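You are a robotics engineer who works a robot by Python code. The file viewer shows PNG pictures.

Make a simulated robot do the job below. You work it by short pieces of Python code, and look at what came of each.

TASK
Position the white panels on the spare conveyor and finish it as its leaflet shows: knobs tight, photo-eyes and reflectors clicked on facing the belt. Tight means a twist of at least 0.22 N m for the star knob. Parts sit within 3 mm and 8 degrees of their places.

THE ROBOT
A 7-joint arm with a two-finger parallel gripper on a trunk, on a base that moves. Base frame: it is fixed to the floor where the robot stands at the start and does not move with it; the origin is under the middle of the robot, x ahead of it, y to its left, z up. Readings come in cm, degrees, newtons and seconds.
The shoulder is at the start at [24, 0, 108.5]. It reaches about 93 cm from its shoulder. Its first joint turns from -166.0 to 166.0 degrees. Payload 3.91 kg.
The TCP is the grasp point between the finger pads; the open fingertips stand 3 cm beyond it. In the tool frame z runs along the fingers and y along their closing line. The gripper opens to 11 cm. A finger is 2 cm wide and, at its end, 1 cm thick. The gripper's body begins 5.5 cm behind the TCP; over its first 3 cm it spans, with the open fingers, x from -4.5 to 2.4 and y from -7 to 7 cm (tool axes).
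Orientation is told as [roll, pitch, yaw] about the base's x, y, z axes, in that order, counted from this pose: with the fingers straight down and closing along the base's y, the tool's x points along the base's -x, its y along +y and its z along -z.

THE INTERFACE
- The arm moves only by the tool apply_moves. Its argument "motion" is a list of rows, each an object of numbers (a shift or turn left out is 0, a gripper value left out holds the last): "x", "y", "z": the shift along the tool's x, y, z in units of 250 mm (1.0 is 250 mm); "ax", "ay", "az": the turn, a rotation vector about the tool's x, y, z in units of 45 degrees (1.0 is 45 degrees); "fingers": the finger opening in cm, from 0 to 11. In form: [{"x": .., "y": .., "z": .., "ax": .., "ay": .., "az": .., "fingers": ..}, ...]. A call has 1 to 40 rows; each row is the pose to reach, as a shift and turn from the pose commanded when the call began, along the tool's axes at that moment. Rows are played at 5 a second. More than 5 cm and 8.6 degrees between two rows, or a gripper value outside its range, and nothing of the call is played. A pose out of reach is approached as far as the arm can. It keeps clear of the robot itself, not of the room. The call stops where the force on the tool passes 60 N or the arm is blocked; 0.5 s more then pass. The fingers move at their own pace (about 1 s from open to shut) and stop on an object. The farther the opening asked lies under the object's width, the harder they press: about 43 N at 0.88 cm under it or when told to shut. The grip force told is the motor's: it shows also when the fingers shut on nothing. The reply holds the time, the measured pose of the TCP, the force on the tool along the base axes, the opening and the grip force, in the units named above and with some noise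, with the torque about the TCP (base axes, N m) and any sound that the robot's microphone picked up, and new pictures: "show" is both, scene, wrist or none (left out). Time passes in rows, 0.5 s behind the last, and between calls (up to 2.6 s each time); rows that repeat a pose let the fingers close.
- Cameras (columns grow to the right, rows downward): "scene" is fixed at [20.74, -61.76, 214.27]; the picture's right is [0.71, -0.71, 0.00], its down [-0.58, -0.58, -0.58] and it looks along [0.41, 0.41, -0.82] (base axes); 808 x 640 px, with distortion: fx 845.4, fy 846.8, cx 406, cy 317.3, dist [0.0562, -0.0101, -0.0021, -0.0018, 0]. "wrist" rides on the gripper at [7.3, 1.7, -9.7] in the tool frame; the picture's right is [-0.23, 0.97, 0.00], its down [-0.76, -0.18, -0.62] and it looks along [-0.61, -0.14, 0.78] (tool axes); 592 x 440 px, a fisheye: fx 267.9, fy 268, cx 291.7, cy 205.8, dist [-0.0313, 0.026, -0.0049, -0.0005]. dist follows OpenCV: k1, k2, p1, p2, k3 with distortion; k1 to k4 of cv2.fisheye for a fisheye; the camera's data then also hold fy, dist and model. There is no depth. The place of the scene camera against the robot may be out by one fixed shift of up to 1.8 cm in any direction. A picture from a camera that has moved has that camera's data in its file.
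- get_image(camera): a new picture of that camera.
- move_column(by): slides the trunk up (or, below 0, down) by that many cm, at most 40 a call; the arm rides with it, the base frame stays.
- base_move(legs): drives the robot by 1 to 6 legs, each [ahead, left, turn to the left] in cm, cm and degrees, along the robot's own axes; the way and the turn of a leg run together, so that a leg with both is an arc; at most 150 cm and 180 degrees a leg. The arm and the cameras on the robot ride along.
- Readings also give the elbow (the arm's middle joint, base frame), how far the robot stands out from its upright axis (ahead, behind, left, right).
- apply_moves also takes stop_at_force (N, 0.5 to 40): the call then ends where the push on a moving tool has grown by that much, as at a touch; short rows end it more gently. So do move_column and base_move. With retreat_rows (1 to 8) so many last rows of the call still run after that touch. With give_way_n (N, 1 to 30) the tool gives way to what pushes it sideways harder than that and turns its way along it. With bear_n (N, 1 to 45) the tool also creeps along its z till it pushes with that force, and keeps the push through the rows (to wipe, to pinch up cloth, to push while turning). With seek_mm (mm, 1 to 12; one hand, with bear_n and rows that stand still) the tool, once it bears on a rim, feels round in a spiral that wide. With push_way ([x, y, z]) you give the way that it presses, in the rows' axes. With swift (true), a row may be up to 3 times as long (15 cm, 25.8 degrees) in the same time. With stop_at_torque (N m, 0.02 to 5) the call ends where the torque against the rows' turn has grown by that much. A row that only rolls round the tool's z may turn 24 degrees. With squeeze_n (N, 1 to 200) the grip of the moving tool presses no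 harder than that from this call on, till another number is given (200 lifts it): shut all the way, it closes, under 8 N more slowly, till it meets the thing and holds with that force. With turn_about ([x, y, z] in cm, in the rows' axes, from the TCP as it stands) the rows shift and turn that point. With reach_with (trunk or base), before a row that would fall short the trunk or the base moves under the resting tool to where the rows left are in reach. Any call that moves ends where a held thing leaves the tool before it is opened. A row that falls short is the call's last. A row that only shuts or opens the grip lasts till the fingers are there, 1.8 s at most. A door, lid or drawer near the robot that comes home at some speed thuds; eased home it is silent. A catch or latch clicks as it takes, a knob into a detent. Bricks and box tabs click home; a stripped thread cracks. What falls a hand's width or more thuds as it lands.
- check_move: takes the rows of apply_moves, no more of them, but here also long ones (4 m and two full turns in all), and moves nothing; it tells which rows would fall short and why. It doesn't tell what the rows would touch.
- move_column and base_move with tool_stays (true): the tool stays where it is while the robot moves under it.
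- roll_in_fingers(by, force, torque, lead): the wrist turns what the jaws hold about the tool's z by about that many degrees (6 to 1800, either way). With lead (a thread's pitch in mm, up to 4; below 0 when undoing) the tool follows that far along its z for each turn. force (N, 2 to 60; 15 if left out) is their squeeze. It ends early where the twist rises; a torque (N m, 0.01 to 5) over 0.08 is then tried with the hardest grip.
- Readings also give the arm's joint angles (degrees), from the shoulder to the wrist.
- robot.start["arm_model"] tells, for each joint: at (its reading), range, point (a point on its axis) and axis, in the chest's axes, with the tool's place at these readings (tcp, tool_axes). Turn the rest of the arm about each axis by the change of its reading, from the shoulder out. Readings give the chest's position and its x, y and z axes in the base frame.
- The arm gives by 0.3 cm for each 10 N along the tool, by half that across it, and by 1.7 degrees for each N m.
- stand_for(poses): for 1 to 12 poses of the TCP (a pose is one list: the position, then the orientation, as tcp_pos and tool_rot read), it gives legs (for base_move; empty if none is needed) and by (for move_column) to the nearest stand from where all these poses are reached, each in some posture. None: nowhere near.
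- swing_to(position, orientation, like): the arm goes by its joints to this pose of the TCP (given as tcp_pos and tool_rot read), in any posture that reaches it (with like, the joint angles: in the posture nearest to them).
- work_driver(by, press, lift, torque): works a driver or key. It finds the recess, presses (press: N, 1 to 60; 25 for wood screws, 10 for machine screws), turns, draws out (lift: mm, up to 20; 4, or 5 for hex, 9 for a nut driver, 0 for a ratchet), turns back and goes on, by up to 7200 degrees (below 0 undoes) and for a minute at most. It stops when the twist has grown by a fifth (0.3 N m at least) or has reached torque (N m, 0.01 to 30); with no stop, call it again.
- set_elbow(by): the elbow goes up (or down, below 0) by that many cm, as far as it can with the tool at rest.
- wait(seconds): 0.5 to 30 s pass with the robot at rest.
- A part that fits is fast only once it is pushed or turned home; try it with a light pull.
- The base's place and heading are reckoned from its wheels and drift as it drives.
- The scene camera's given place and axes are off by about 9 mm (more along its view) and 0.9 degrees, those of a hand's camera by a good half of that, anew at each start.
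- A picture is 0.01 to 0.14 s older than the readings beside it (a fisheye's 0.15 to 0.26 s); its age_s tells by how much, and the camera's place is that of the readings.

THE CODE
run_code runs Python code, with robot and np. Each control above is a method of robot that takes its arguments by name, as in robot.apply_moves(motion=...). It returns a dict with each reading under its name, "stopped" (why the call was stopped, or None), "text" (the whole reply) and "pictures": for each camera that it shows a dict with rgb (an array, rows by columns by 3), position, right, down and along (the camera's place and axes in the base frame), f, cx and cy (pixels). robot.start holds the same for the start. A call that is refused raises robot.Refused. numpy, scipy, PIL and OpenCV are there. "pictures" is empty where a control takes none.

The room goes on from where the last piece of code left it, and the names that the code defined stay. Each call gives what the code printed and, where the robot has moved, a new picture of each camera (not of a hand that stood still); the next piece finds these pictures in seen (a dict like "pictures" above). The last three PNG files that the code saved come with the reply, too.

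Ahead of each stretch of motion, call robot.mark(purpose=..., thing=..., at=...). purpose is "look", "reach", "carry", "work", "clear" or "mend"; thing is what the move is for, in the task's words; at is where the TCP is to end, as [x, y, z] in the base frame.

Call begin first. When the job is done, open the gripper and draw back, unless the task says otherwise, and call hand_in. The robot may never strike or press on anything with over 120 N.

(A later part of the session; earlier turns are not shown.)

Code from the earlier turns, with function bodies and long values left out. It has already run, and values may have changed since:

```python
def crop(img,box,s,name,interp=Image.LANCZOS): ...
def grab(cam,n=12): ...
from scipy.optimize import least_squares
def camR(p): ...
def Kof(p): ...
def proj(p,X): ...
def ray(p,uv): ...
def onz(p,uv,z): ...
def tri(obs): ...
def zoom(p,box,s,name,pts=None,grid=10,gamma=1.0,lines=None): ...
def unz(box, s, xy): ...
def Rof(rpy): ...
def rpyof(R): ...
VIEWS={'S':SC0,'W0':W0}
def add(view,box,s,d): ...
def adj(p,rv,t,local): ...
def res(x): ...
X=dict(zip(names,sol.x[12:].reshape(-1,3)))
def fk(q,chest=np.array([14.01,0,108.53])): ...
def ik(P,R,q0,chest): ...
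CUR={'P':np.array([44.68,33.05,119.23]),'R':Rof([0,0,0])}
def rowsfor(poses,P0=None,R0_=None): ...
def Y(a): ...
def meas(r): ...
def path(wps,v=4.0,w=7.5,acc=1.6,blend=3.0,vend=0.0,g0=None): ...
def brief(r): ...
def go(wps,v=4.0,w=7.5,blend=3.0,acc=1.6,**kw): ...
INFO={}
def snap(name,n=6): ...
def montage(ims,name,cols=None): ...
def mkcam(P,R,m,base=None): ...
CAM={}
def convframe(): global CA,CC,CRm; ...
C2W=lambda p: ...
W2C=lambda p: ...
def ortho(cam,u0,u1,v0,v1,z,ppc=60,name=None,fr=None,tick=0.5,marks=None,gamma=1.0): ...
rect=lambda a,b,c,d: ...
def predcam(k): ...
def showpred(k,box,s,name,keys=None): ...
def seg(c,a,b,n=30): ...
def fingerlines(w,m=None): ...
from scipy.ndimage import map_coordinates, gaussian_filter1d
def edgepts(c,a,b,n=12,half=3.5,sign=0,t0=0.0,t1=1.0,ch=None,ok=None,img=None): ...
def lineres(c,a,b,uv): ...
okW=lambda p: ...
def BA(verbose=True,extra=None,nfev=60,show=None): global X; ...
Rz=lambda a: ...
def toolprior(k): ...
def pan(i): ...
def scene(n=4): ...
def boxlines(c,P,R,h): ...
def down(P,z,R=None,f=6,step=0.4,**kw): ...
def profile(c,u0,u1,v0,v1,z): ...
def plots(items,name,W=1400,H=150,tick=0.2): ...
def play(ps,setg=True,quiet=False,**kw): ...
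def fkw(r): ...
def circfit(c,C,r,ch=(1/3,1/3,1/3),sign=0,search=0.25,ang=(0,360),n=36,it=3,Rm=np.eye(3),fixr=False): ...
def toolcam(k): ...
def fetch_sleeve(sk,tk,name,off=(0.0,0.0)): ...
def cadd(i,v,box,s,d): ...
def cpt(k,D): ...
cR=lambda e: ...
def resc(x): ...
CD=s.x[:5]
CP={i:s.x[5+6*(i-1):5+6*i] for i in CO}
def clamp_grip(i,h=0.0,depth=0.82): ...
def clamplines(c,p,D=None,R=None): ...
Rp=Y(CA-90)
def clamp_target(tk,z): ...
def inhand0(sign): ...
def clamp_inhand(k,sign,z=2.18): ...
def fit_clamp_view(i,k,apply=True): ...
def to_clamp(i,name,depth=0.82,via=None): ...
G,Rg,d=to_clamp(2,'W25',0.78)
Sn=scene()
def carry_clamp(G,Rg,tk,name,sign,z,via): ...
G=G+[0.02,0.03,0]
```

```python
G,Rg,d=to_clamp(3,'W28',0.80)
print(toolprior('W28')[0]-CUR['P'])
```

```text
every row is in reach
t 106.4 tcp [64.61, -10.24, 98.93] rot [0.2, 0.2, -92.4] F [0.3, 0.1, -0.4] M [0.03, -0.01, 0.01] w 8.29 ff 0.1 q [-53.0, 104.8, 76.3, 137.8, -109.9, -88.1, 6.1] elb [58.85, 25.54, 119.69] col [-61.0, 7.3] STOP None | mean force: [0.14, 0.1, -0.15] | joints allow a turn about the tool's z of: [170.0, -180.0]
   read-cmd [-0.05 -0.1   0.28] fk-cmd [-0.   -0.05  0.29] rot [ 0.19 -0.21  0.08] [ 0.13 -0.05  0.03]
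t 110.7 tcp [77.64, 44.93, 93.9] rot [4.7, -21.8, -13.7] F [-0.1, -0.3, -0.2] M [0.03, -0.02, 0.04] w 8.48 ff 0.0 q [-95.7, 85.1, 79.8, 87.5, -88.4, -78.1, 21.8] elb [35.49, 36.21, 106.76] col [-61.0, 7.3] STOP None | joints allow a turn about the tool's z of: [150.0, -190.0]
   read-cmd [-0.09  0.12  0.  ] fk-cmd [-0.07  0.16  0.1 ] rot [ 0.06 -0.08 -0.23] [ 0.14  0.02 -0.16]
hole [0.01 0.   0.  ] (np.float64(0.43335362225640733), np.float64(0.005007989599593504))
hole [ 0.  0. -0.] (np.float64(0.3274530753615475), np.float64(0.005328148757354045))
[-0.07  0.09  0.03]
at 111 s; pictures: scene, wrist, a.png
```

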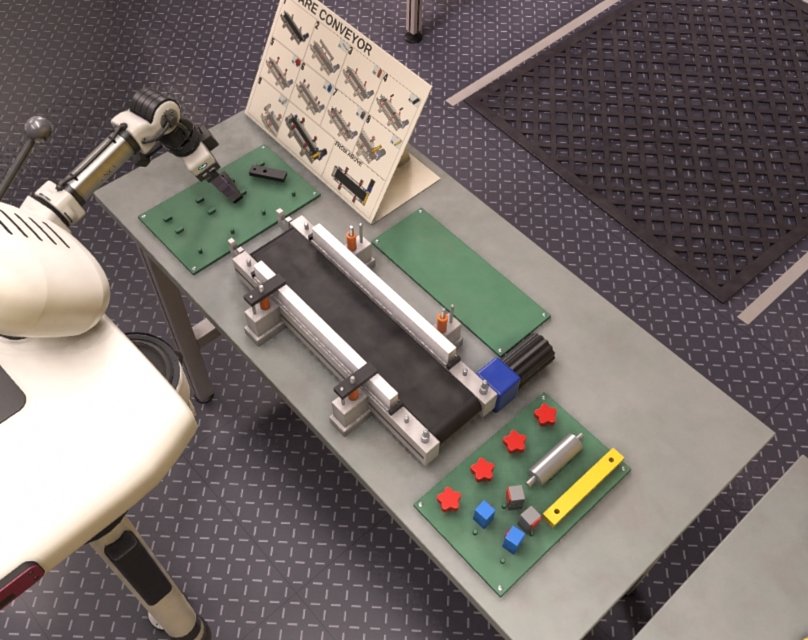

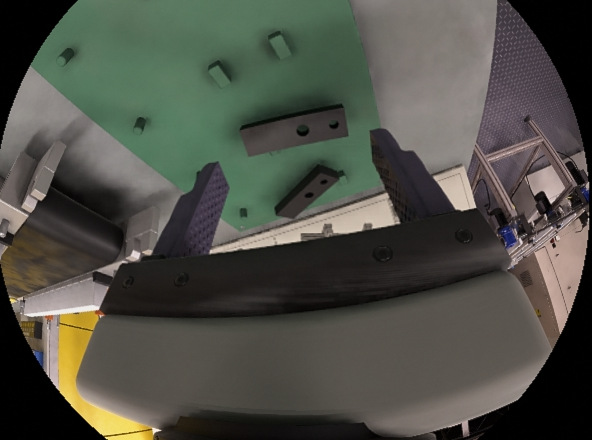

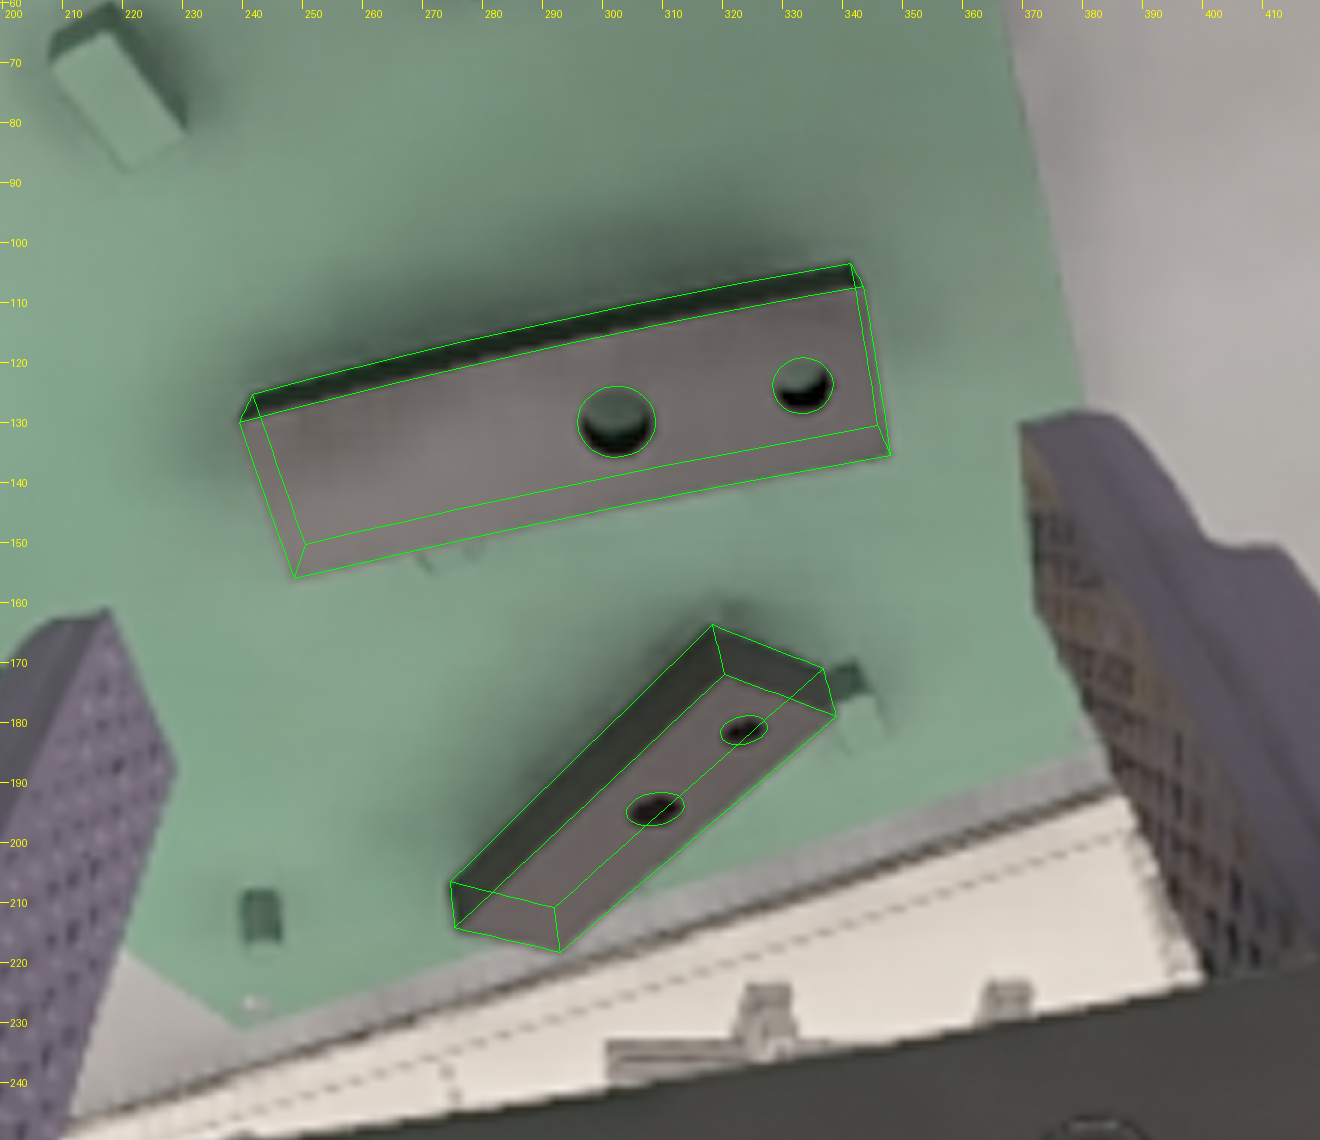

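```python
G=clamp_grip(3,0,0.76)[0]+[0.03,-0.06,0]
carry_clamp(G,Rg,'studFL','W29',-1,2.24,[G[0]-0.5,G[1]-6,102.0])
```

```text
t 111.9 tcp [79.44, 44.72, 89.28] rot [4.7, -21.8, -13.7] F [-0.4, 0.2, -0.5] M [-0.03, 0.03, -0.01] w 8.29 ff 0.0 q [-93.2, 82.2, 83.1, 85.0, -85.5, -74.4, 22.1] elb [37.02, 35.64, 105.06] col [-61.0, 7.3] STOP None | joints allow a turn about the tool's z of: [150.0, -190.0]
   read-cmd [-0.19  0.   -0.02] fk-cmd [-0.06  0.05  0.11] rot [ 0.06 -0.08 -0.23] [ 0.1   0.11 -0.19]
t 112.7 tcp [79.69, 44.72, 89.37] rot [4.5, -21.6, -13.6] F [0.2, 0.4, 0.4] M [-0.01, 0.04, 0.0] w 7.38 ff 42.9 q [-93.1, 82.1, 83.1, 84.8, -85.5, -74.4, 22.1] elb [37.02, 35.64, 105.06] col [-61.0, 7.3] STOP None | mean force: [0.16, -0.19, 0.04] | joints allow a turn about the tool's z of: [150.0, -190.0]
   read-cmd [0.06 0.   0.07] fk-cmd [-0.02  0.07  0.01] rot [-0.07  0.16 -0.2 ] [-0.02  0.13 -0.1 ]
t 116.3 tcp [84.4, 12.92, 101.98] rot [0.0, -0.1, -92.6] F [1.3, -0.2, -1.0] M [0.0, 0.01, -0.01] w 7.39 ff 42.8 q [-65.0, 98.3, 78.0, 98.5, -100.3, -100.4, 57.1] elb [53.64, 30.52, 115.2] col [-61.0, 7.3] STOP None | joints allow a turn about the tool's z of: [110.0, -230.0]
   read-cmd [-0.04 -0.12  0.08] fk-cmd [-0.05 -0.04  0.04] rot [-0.1   0.   -0.12] [-0.19  0.   -0.07]
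holes [(array([0.04, 0.6 , 2.24]), array([-0.04,  0.59,  2.24]), np.float64(0.3838844660806107)), (array([0.03, 2.8 , 2.24]), array([-0.03,  2.82,  2.24]), np.float64(0.2791494641746458))] edges (dx, slope deg) [[0.08 0.4 ]
 [0.   0.48]]
tool [ 84.38  12.98 101.94] cmd [ 84.44  13.04 101.9 ]
at 116 s; pictures: scene, wrist, a.png
```

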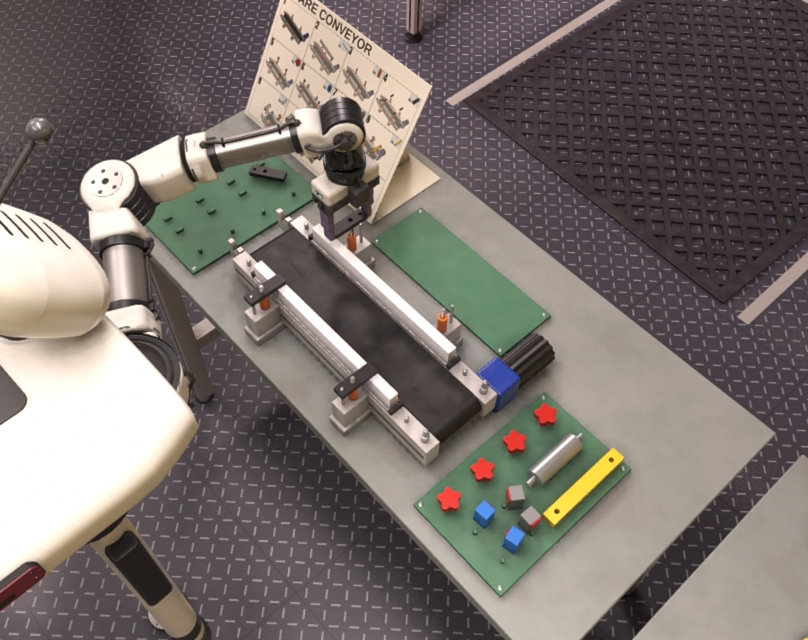

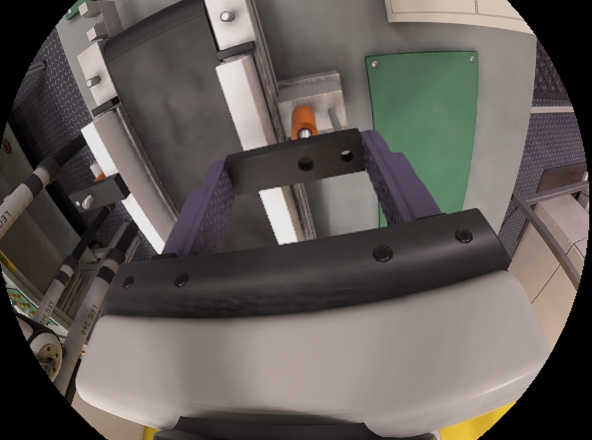

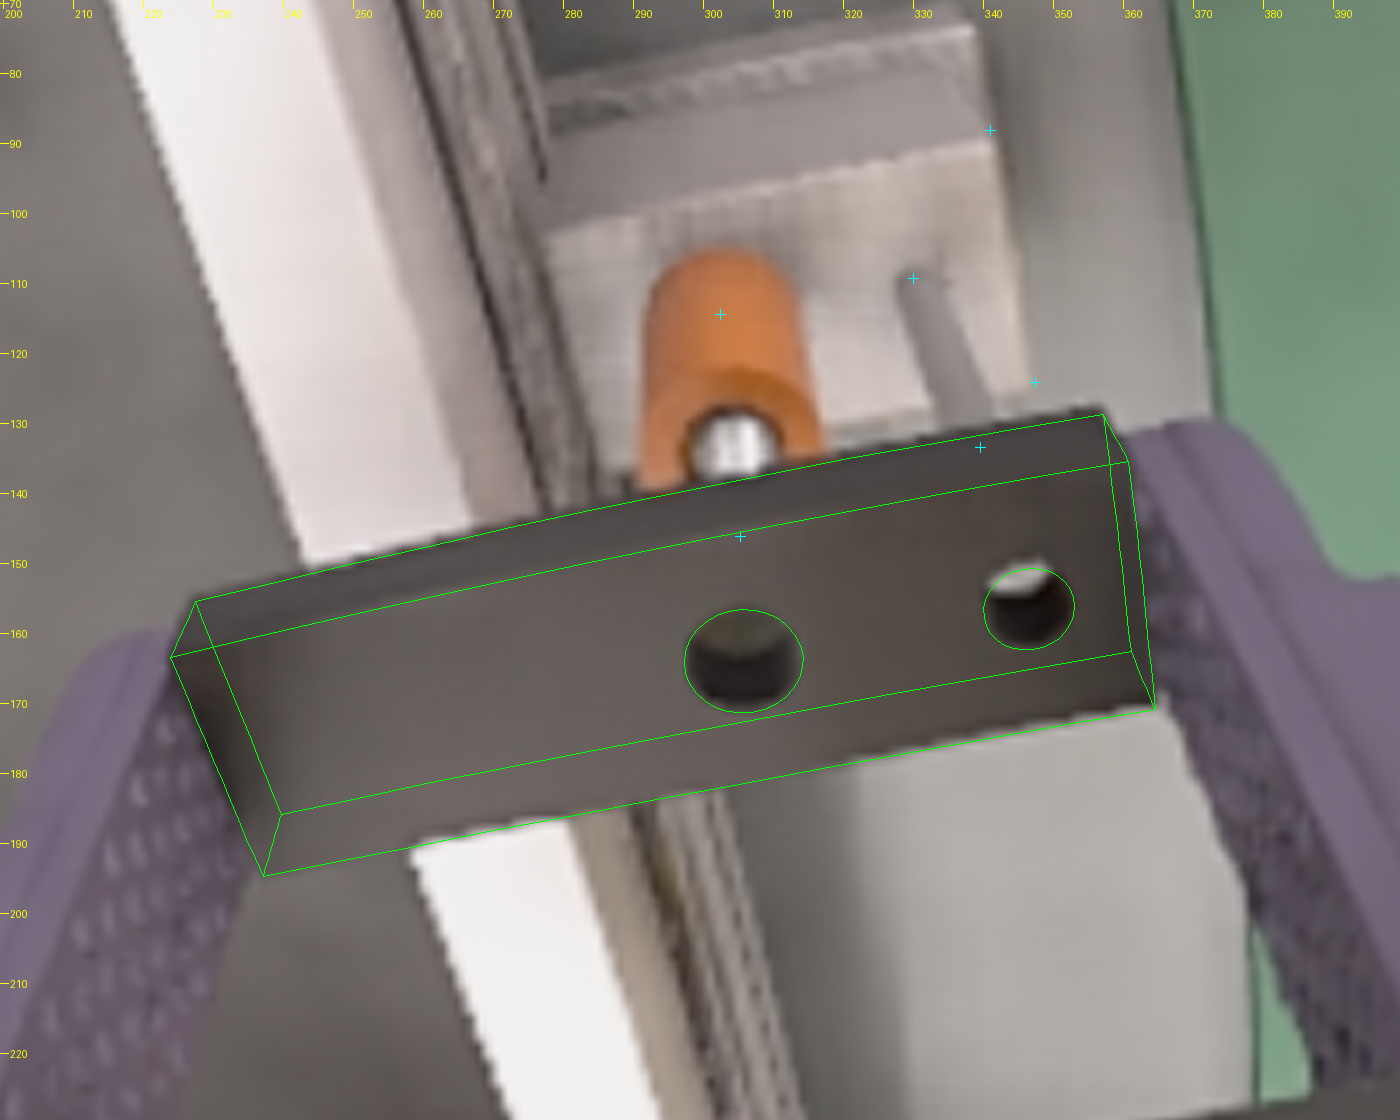

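```python
r=down(CUR['P'][:2]+[0.05,-0.09],98.70,f=8,step=0.4)
snap('W30'); INFO['W30']['nocmd']=True; zoom(VIEWS['W30'],(200,80,400,240),5,'a.png',gamma=0.7)
```

```text
t 118.4 tcp [84.36, 12.93, 98.89] rot [0.1, -0.1, -92.6] F [0.0, -0.3, 2.9] M [0.03, -0.06, -0.04] w 7.39 ff 43.1 q [-65.3, 95.8, 80.8, 100.0, -97.4, -97.9, 56.7] elb [53.46, 30.81, 114.12] col [-61.0, 7.3] STOP None | joints allow a turn about the tool's z of: [110.0, -230.0]
   read-cmd [-0.13 -0.02  0.19] fk-cmd [0.04 0.03 0.19] rot [-0.1  -0.1  -0.11] [-0.08 -0.07 -0.02]
at 118 s; pictures: scene, wrist, a.png
```

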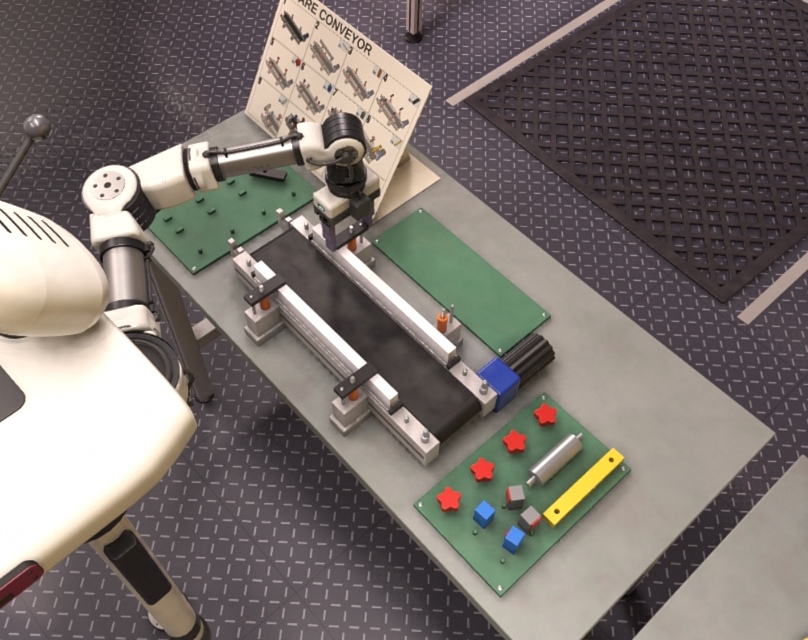

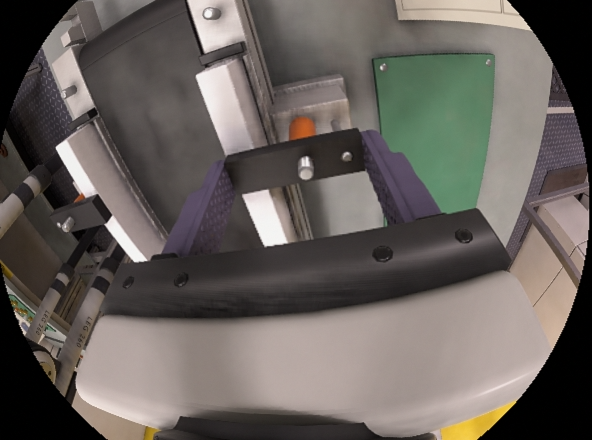

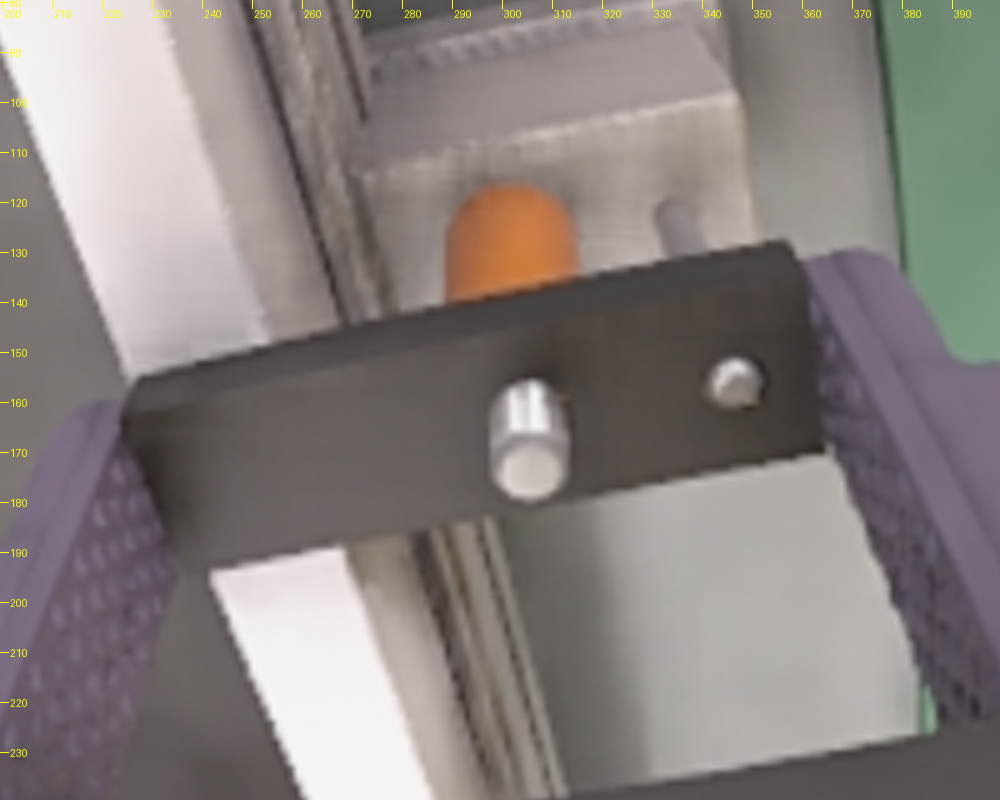

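```python
CP[4][3]=1.0; CP[4][4]=0
G,Rg,d=to_clamp(4,'W31',0.78,via=np.array([86.8,36.5,101.5]))
print(toolprior('W31')[0]-CUR['P'])
```

```text
every row is in reach
t 119.2 tcp [84.44, 12.96, 98.65] rot [0.1, -0.1, -92.5] F [0.5, -0.1, -0.5] M [0.0, 0.0, 0.01] w 8.29 ff 0.1 q [-65.4, 95.7, 80.9, 100.2, -97.3, -97.7, 56.7] elb [53.66, 31.17, 113.9] col [-61.0, 7.3] STOP None | mean force: [0.24, 0.18, 1.42] | joints allow a turn about the tool's z of: [110.0, -230.0]
   read-cmd [-0.05  0.01 -0.05] fk-cmd [0.   0.   0.04] rot [-0.1  -0.1  -0.01] [-0.13 -0.15 -0.1 ]
t 124.0 tcp [88.19, 42.33, 94.74] rot [-0.2, -0.9, 32.0] F [-0.3, 0.5, -0.2] M [0.0, 0.01, -0.03] w 8.46 ff 0.1 q [-65.3, 94.9, 89.3, 52.5, -93.4, -92.6, -19.4] elb [53.28, 31.14, 112.8] col [-61.0, 7.3] STOP None | joints allow a turn about the tool's z of: [190.0, -150.0]
   read-cmd [-0.2   0.13  0.06] fk-cmd [-0.09  0.19 -0.14] rot [-0.22 -0.02  0.33] [-0.26 -0.06  0.28]
hole [-0.1 -0.  -0. ] (np.float64(0.43241381279345875), np.float64(0.008749103338251185))
hole [-0.08 -0.03 -0.  ] (np.float64(0.32668420714345253), np.float64(0.005488489433856991))
[-0.09  0.14 -0.04]
at 124 s; pictures: scene, wrist, a.png
```

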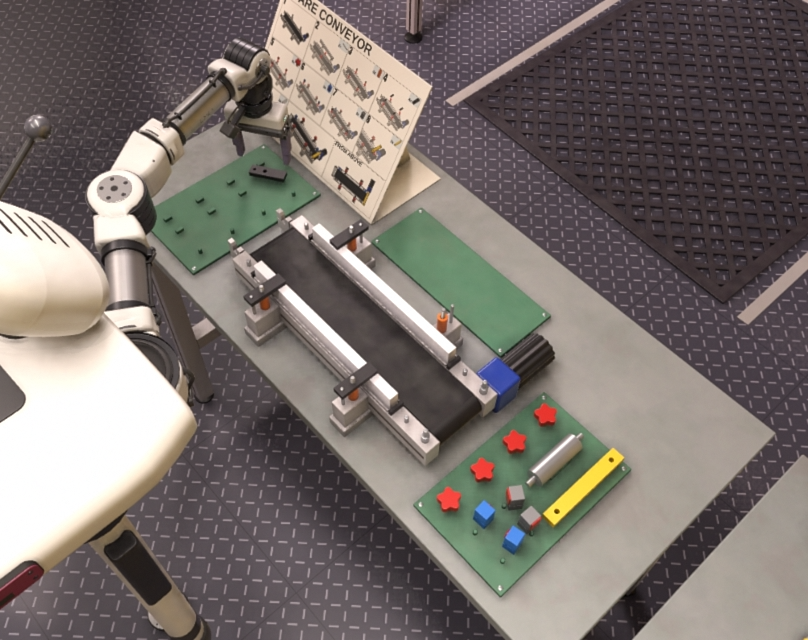

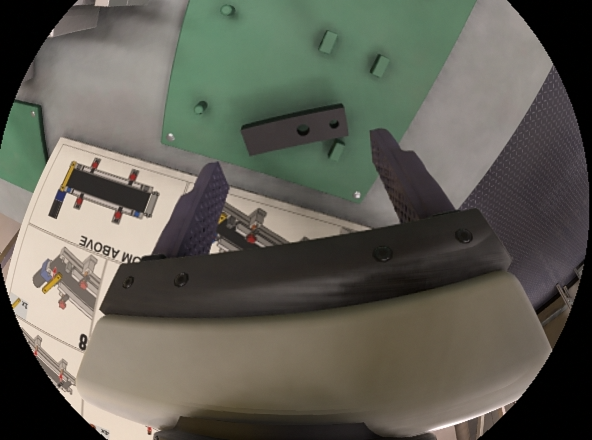

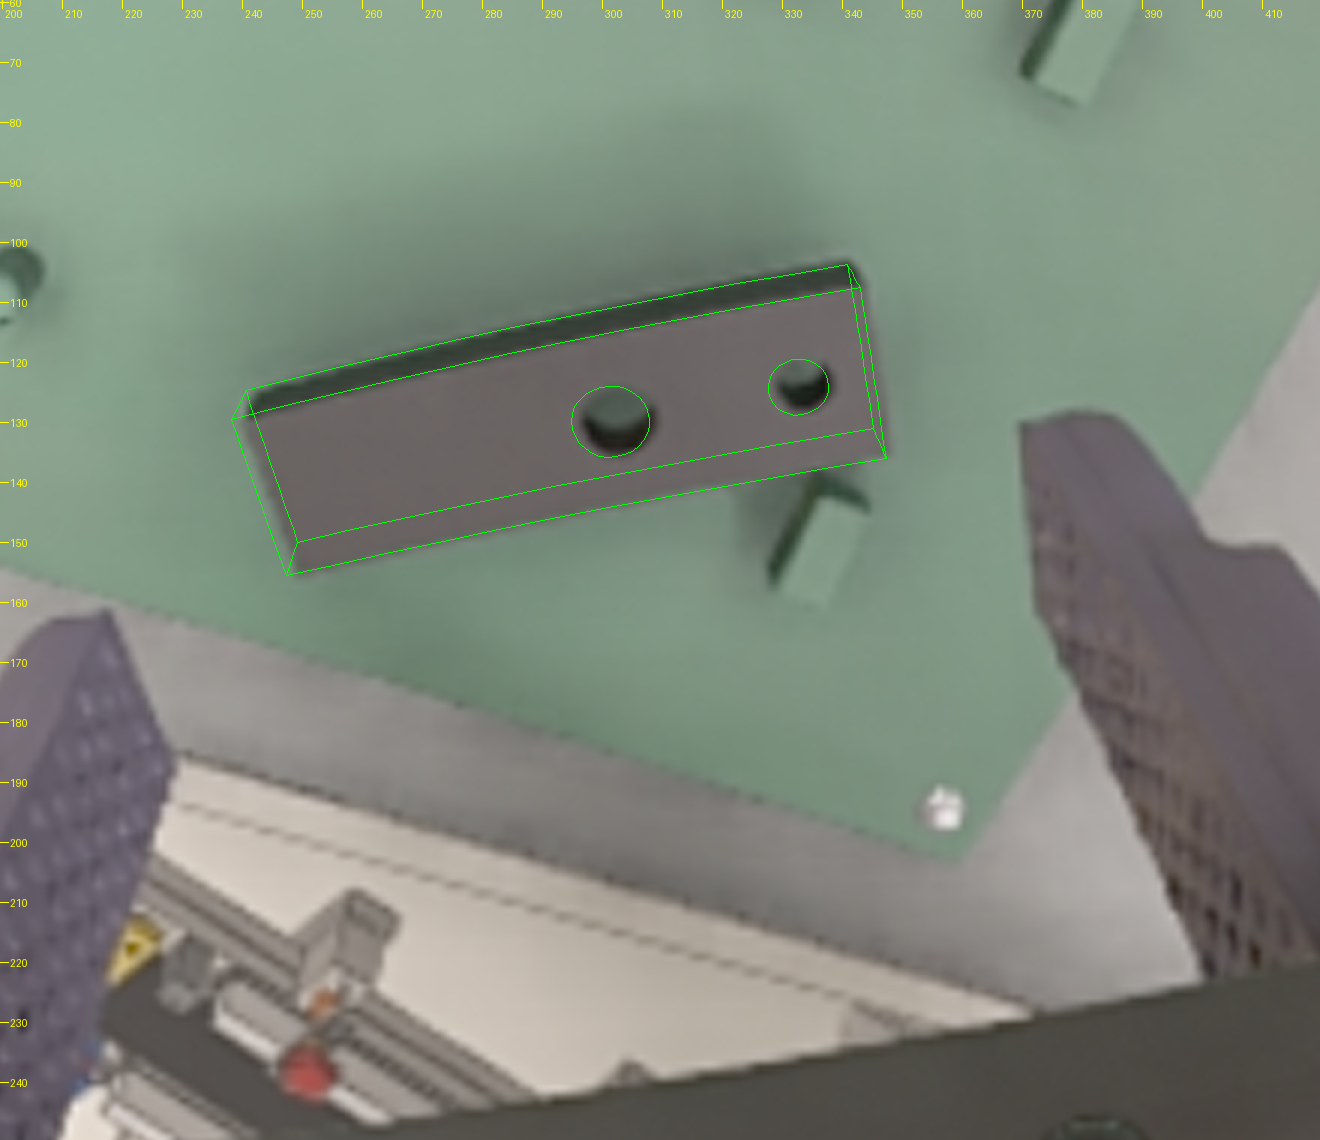

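```python
G=G+[0.03,-0.05,0]
carry_clamp(G,Rg,'studFR','W32',-1,2.22,[87,33,103.0])
zoom(VIEWS['W31'],(10,130,210,330),6,'b.png',grid=0)
```

```text
t 125.5 tcp [88.42, 42.13, 89.86] rot [-0.1, -1.0, 31.9] F [0.4, 0.0, 0.7] M [0.01, 0.0, -0.04] w 8.28 ff 0.1 q [-65.4, 91.5, 91.6, 53.4, -92.0, -88.6, -19.9] elb [53.82, 31.05, 110.15] col [-61.0, 7.3] STOP None | joints allow a turn about the tool's z of: [190.0, -150.0]
   read-cmd [-0.08 -0.06  0.18] fk-cmd [0.03 0.02 0.13] rot [-0.08 -0.05  0.23] [-0.17 -0.12  0.14]
t 126.3 tcp [88.39, 42.14, 89.85] rot [-0.1, -1.0, 31.9] F [0.6, -0.2, 0.6] M [0.01, 0.05, 0.03] w 7.39 ff 43.2 q [-65.4, 91.5, 91.6, 53.4, -91.9, -88.6, -19.9] elb [53.78, 31.02, 110.25] col [-61.0, 7.3] STOP None | mean force: [-0.16, -0.12, -0.1] | joints allow a turn about the tool's z of: [190.0, -150.0]
   read-cmd [-0.11 -0.05  0.17] fk-cmd [0.02 0.05 0.14] rot [-0.08 -0.05  0.23] [-0.07 -0.1   0.14]
t 130.9 tcp [83.33, -10.78, 101.93] rot [0.1, 0.0, -92.3] F [-0.7, 0.9, -1.7] M [-0.02, -0.02, 0.0] w 7.4 ff 43.1 q [-39.6, 100.4, 79.4, 102.0, -102.5, -98.0, 27.9] elb [64.91, 19.82, 116.63] col [-61.0, 7.3] STOP None | joints allow a turn about the tool's z of: [140.0, -210.0]
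   read-cmd [-0.08  0.14  0.03] fk-cmd [-0.07  0.11  0.12] rot [-0.   -0.1   0.18] [-0.03 -0.    0.22]
holes [(array([-0.01,  0.6 ,  2.22]), array([-0.01,  0.59,  2.22]), np.float64(0.43609734865948696)), (array([-0.03,  2.79,  2.22]), array([-0.03,  2.79,  2.22]), np.float64(0.327290010117202))] edges (dx, slope deg) [[ 0.04 -0.03]
 [-0.03 -0.26]]
tool [ 83.36 -10.84 101.95] cmd [ 83.41 -10.92 101.9 ]
at 131 s; pictures: scene, wrist, a.png, b.png
```

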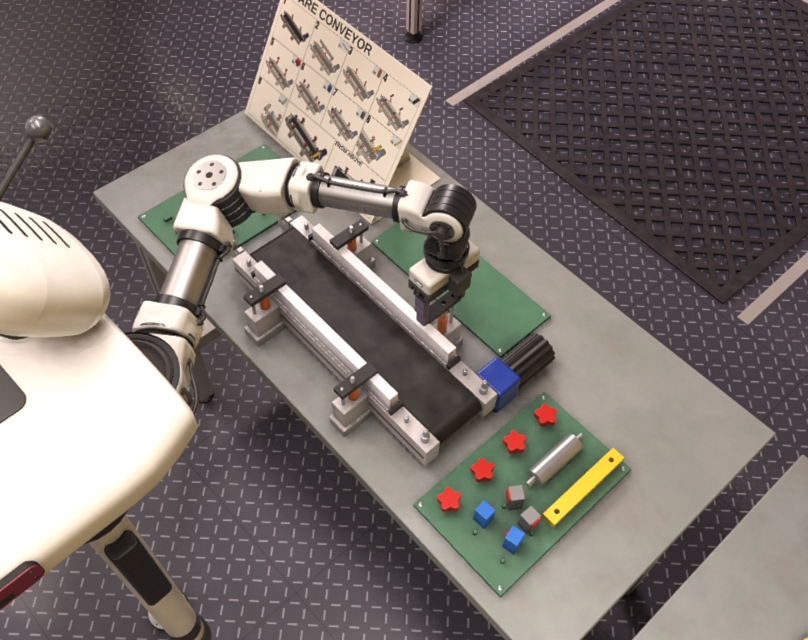

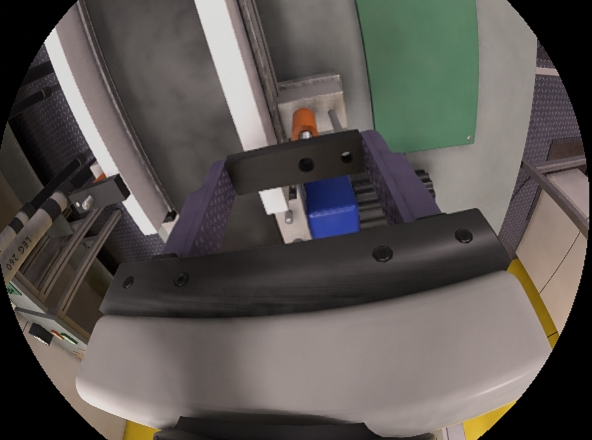

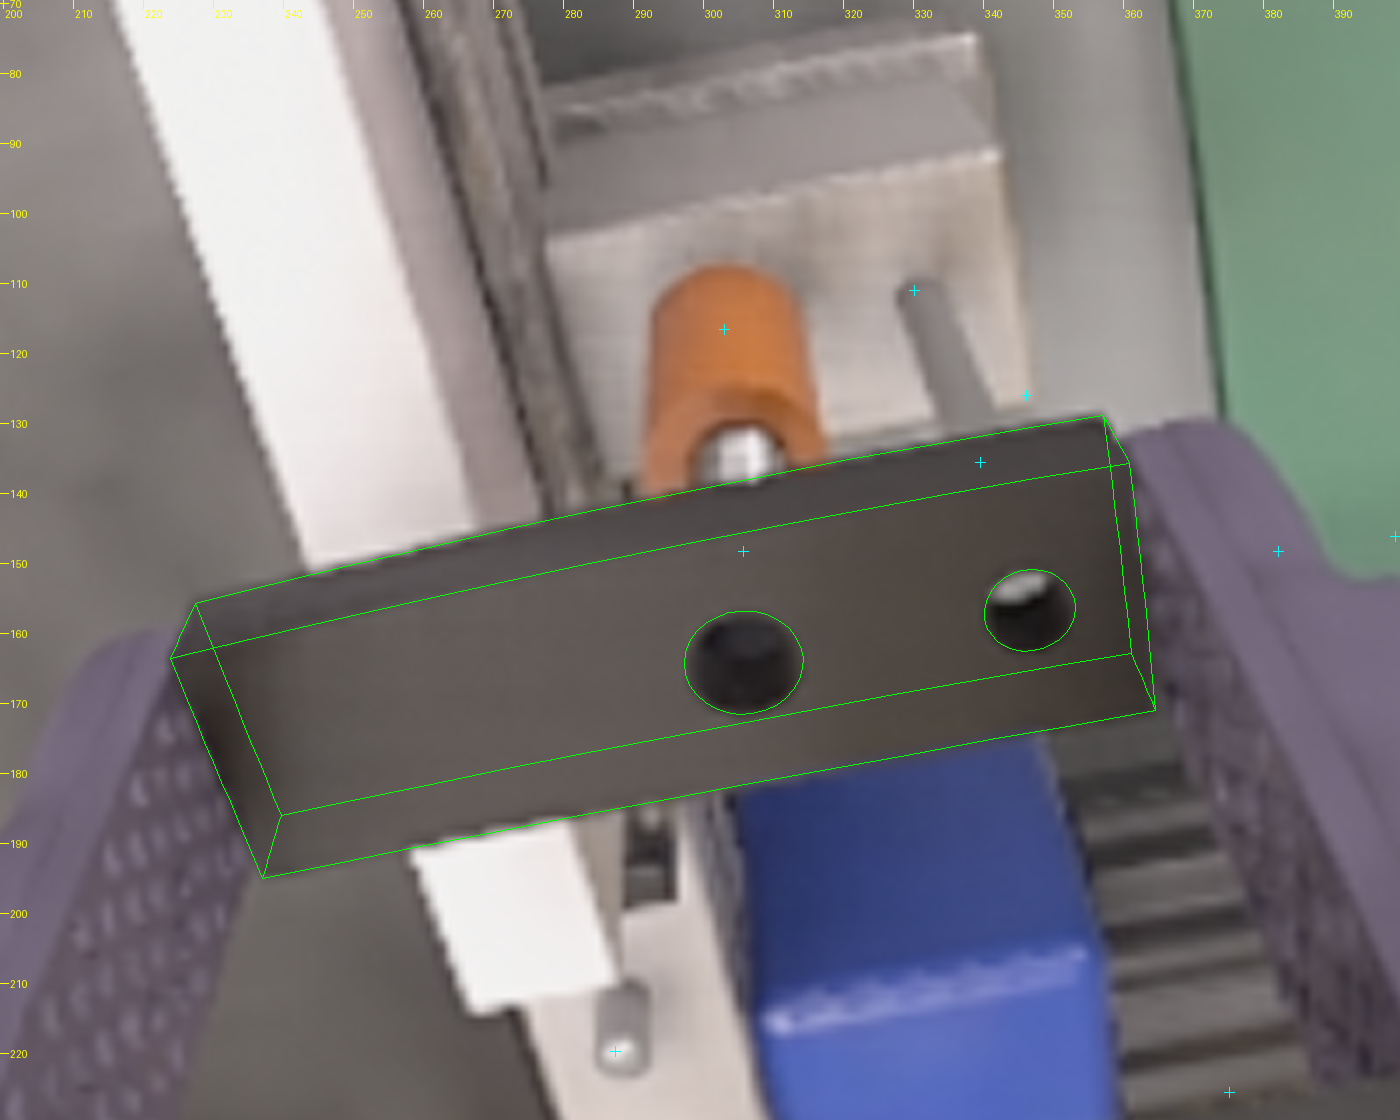

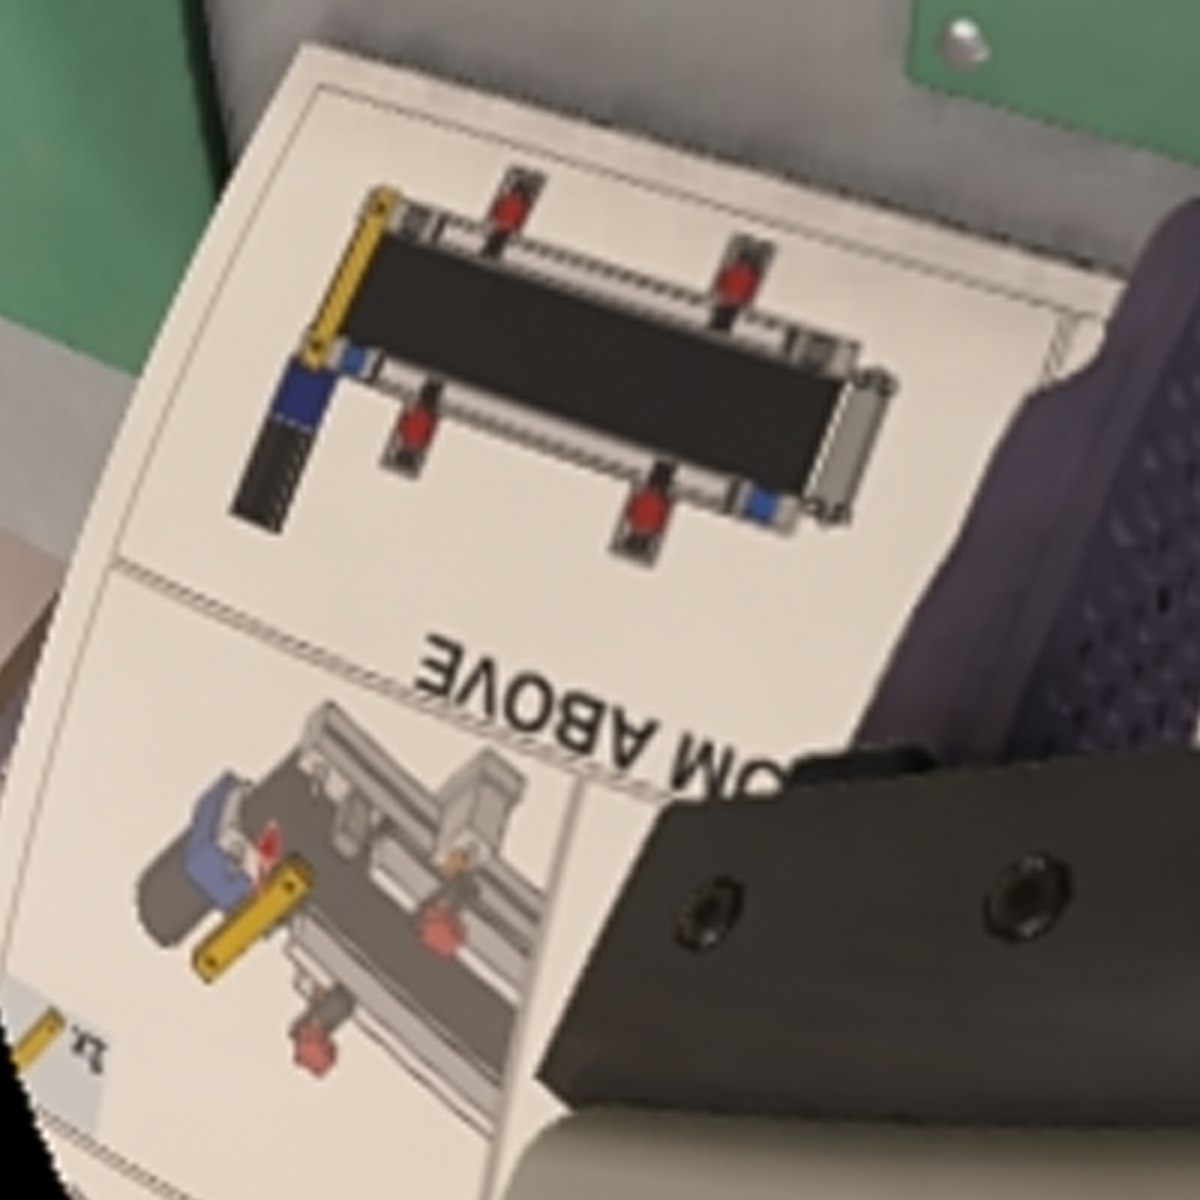

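```python
r=down(CUR['P'][:2]+[0.08,-0.15],98.68,f=8,step=0.4)
snap('W33'); INFO['W33']['nocmd']=True; zoom(VIEWS['W33'],(200,80,400,240),5,'a.png',gamma=0.7)
c=CAM['W15']
montage([ortho(c,-3,3,-3,3,88.5,80,fr=lambda p,k=k:p+np.r_[X[k][:2],0]) for k in('kn2','kn3','kn4')],'b.png')
print([X[k] for k in('kn1','kn2','kn3','kn4')])
montage([ortho(CAM['S'],-3,3,-3,3,88.5,58,fr=lambda p,k=k:p+np.r_[X[k][:2],0]) for k in('kn1','kn2','kn3','kn4')],'c.png')
```

```text
t 133.0 tcp [83.43, -10.98, 98.82] rot [-0.2, 0.2, -92.1] F [-2.2, 2.5, 1.8] M [0.04, 0.01, 0.07] w 7.4 ff 43.2 q [-39.6, 99.0, 82.3, 102.9, -100.6, -95.5, 27.5] elb [65.1, 20.08, 115.47] col [-61.0, 7.3] STOP None | joints allow a turn about the tool's z of: [140.0, -200.0]
   read-cmd [-0.06  0.09  0.14] fk-cmd [0.02 0.14 0.19] rot [0.21 0.19 0.39] [0.05 0.1  0.45]
[array([ 63.53, -32.47,  88.55]), array([ 70.96, -32.77,  88.55]), array([ 78.4 , -33.12,  88.55]), array([ 85.85, -33.45,  88.55])]
at 133 s; pictures: scene, wrist, a.png, b.png, c.png
```

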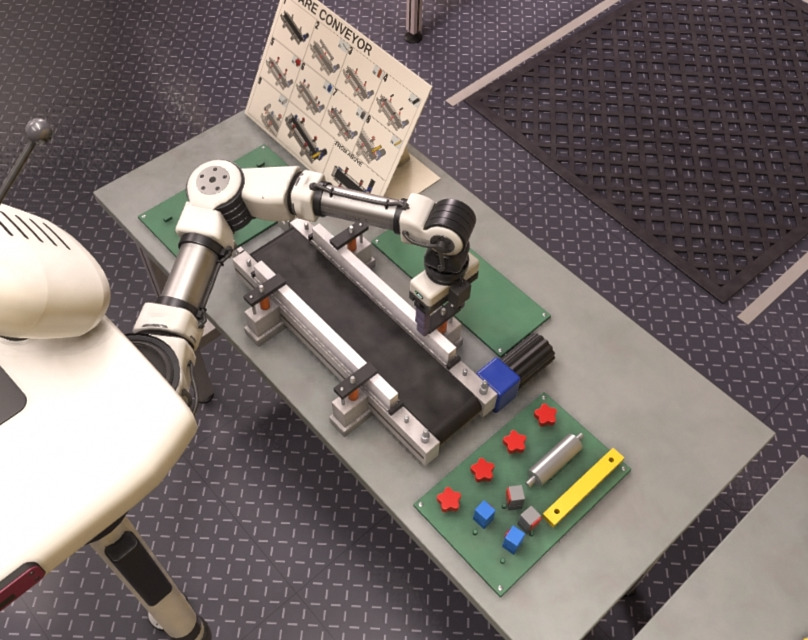

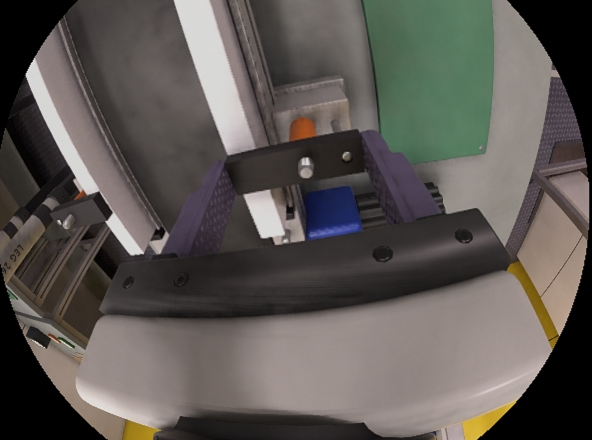

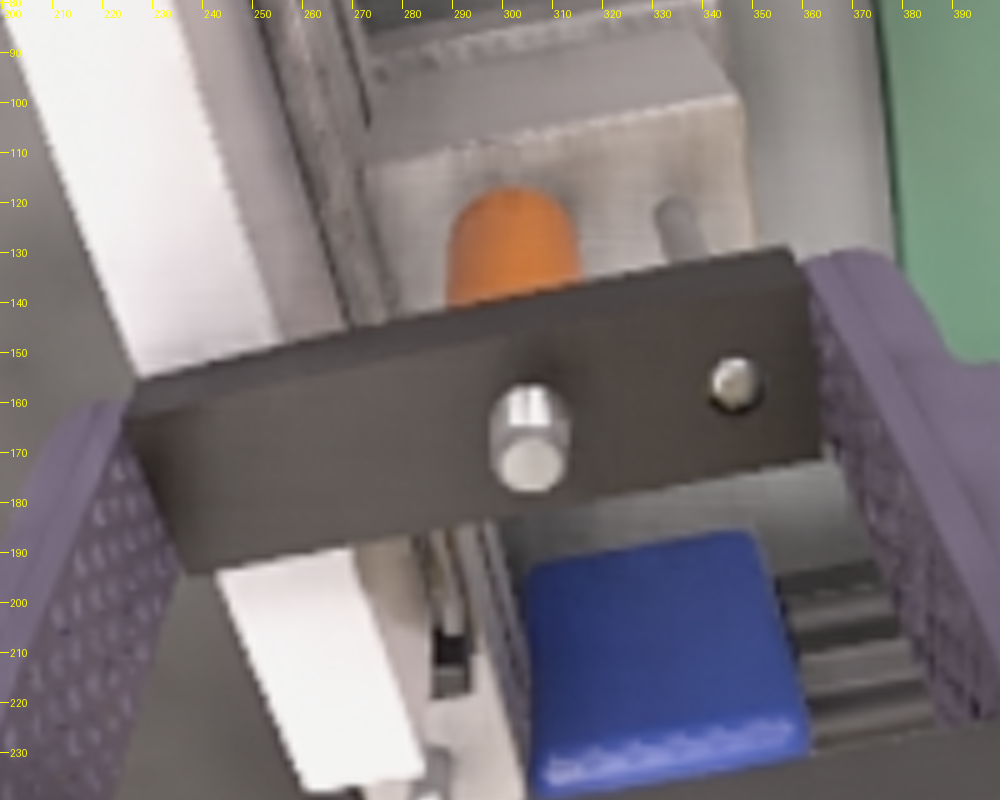

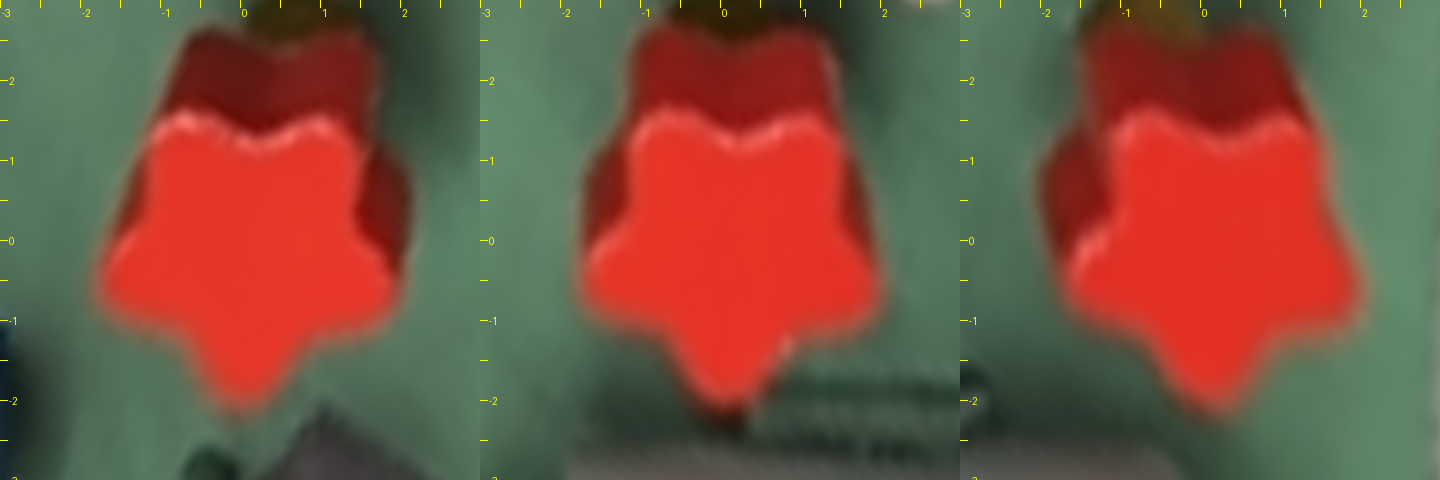

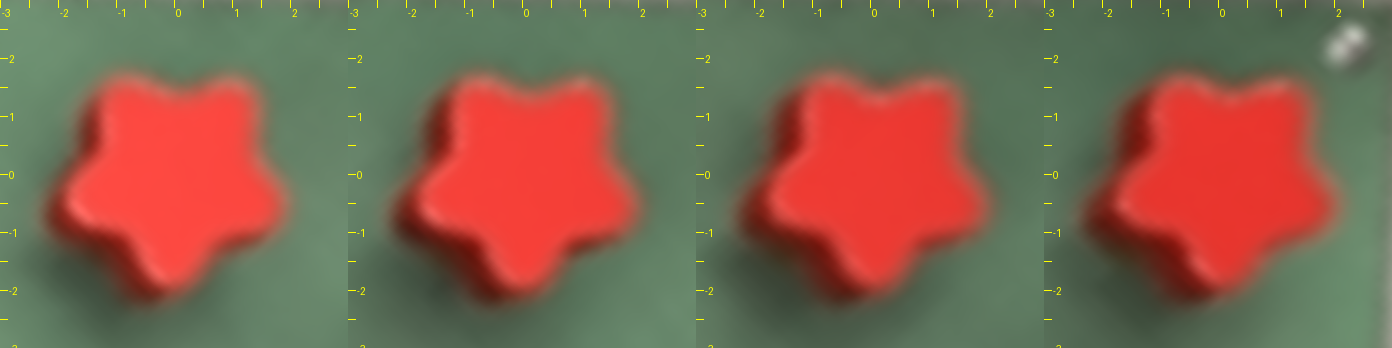

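```python
def starpts(C,r0,r1,r2,phi,th):
    r=r0+r1*np.cos(5*(th-phi))+r2*np.cos(10*(th-phi)); return np.array(C)+np.c_[r*np.cos(th),r*np.sin(th),0*th]
def star_edges(c,C,sh,phi,search=0.3,n=60,ch=(1,-0.6,0),Rm=np.eye(3),thr=None):
    g=np.asarray(c['rgb'],float)@np.array(ch,float); th=np.linspace(0,2*np.pi,n,endpoint=False) if thr is None else thr
    P=starpts([0,0,0],*sh,phi,th); s=np.arange(-search-0.1,search+0.1,0.01); out=[]
    for p in P:
        d=p/np.linalg.norm(p); uv=proj(c,np.array(C)+(p+s[:,None]*d)@Rm.T)
        if uv.min()<2 or uv[:,0].max()>g.shape[1]-2: continue
        pr=map_coordinates(g,uv[:,::-1].T,order=3,prefilter=False,mode='nearest'); gr=-np.gradient(gaussian_filter1d(pr,2))
        i=np.argmax(np.where(np.abs(s)<=search,gr,-1e9)); out.append(uv[i])
    return np.array(out)
def star_res(c,uv,C,sh,phi):
    q=onz(c,uv,C[2])[:,:2]-C[:2]; th=np.arctan2(q[:,1],q[:,0]); return np.hypot(*q.T)-(sh[0]+sh[1]*np.cos(5*(th-phi))+sh[2]*np.cos(10*(th-phi)))
KV={'kn1':['S','W17'],'kn2':['S','W15','W16','W17'],'kn3':['S','W15','W16'],'kn4':['S','W15','W16']}
x=np.r_[88.6,1.62,0.3,0.0,np.radians(-92.5),np.array([X[k][:2]+[0.1,-0.05] for k in KV]).ravel()]
for it in range(4):
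    E={(k,v):star_edges(CAM[v],np.r_[x[5+2*i:7+2*i],x[0]],x[1:4],x[4],0.35 if it<2 else 0.2) for i,k in enumerate(KV) for v in KV[k]}
    f=lambda x:np.concatenate([star_res(CAM[v],E[(k,v)],np.r_[x[5+2*i:7+2*i],x[0]],x[1:4],x[4]) for i,k in enumerate(KV) for v in KV[k]])
    s=least_squares(f,x,loss='cauchy',f_scale=0.04); x=s.x
print(x[:4],np.degrees(x[4]),x[5:].reshape(-1,2),np.median(np.abs(s.fun)))
KSH=x[1:4].copy(); KPHI=x[4]; KN={k:np.r_[x[5+2*i:7+2*i],x[0]] for i,k in enumerate(KV)}
th=np.linspace(0,2*np.pi,100); c=CAM['W15']
L=[]
for k in KN:
    for dz in(0,-1.3): L.append(proj(c,starpts(KN[k]+[0,0,dz],*KSH,KPHI,th)))
    L.append(proj(c,KN[k]+np.c_[0.9*np.cos(th),0.9*np.sin(th),0*th-2.95]))
zoom(c,(10,10,170,220),6,'a.png',lines=L,gamma=0.6)
ortho(CAM['S'],58,94,-51,-21,88.4,36,name='b.png',fr=lambda p:p,tick=1)
```

```text
[88.57  1.69  0.26 -0.  ] -92.66909338043857 [[ 63.53 -32.52]
 [ 71.03 -32.83]
 [ 78.54 -33.16]
 [ 86.   -33.5 ]] 0.02975861021201709
at 133 s; pictures: a.png, b.png
```

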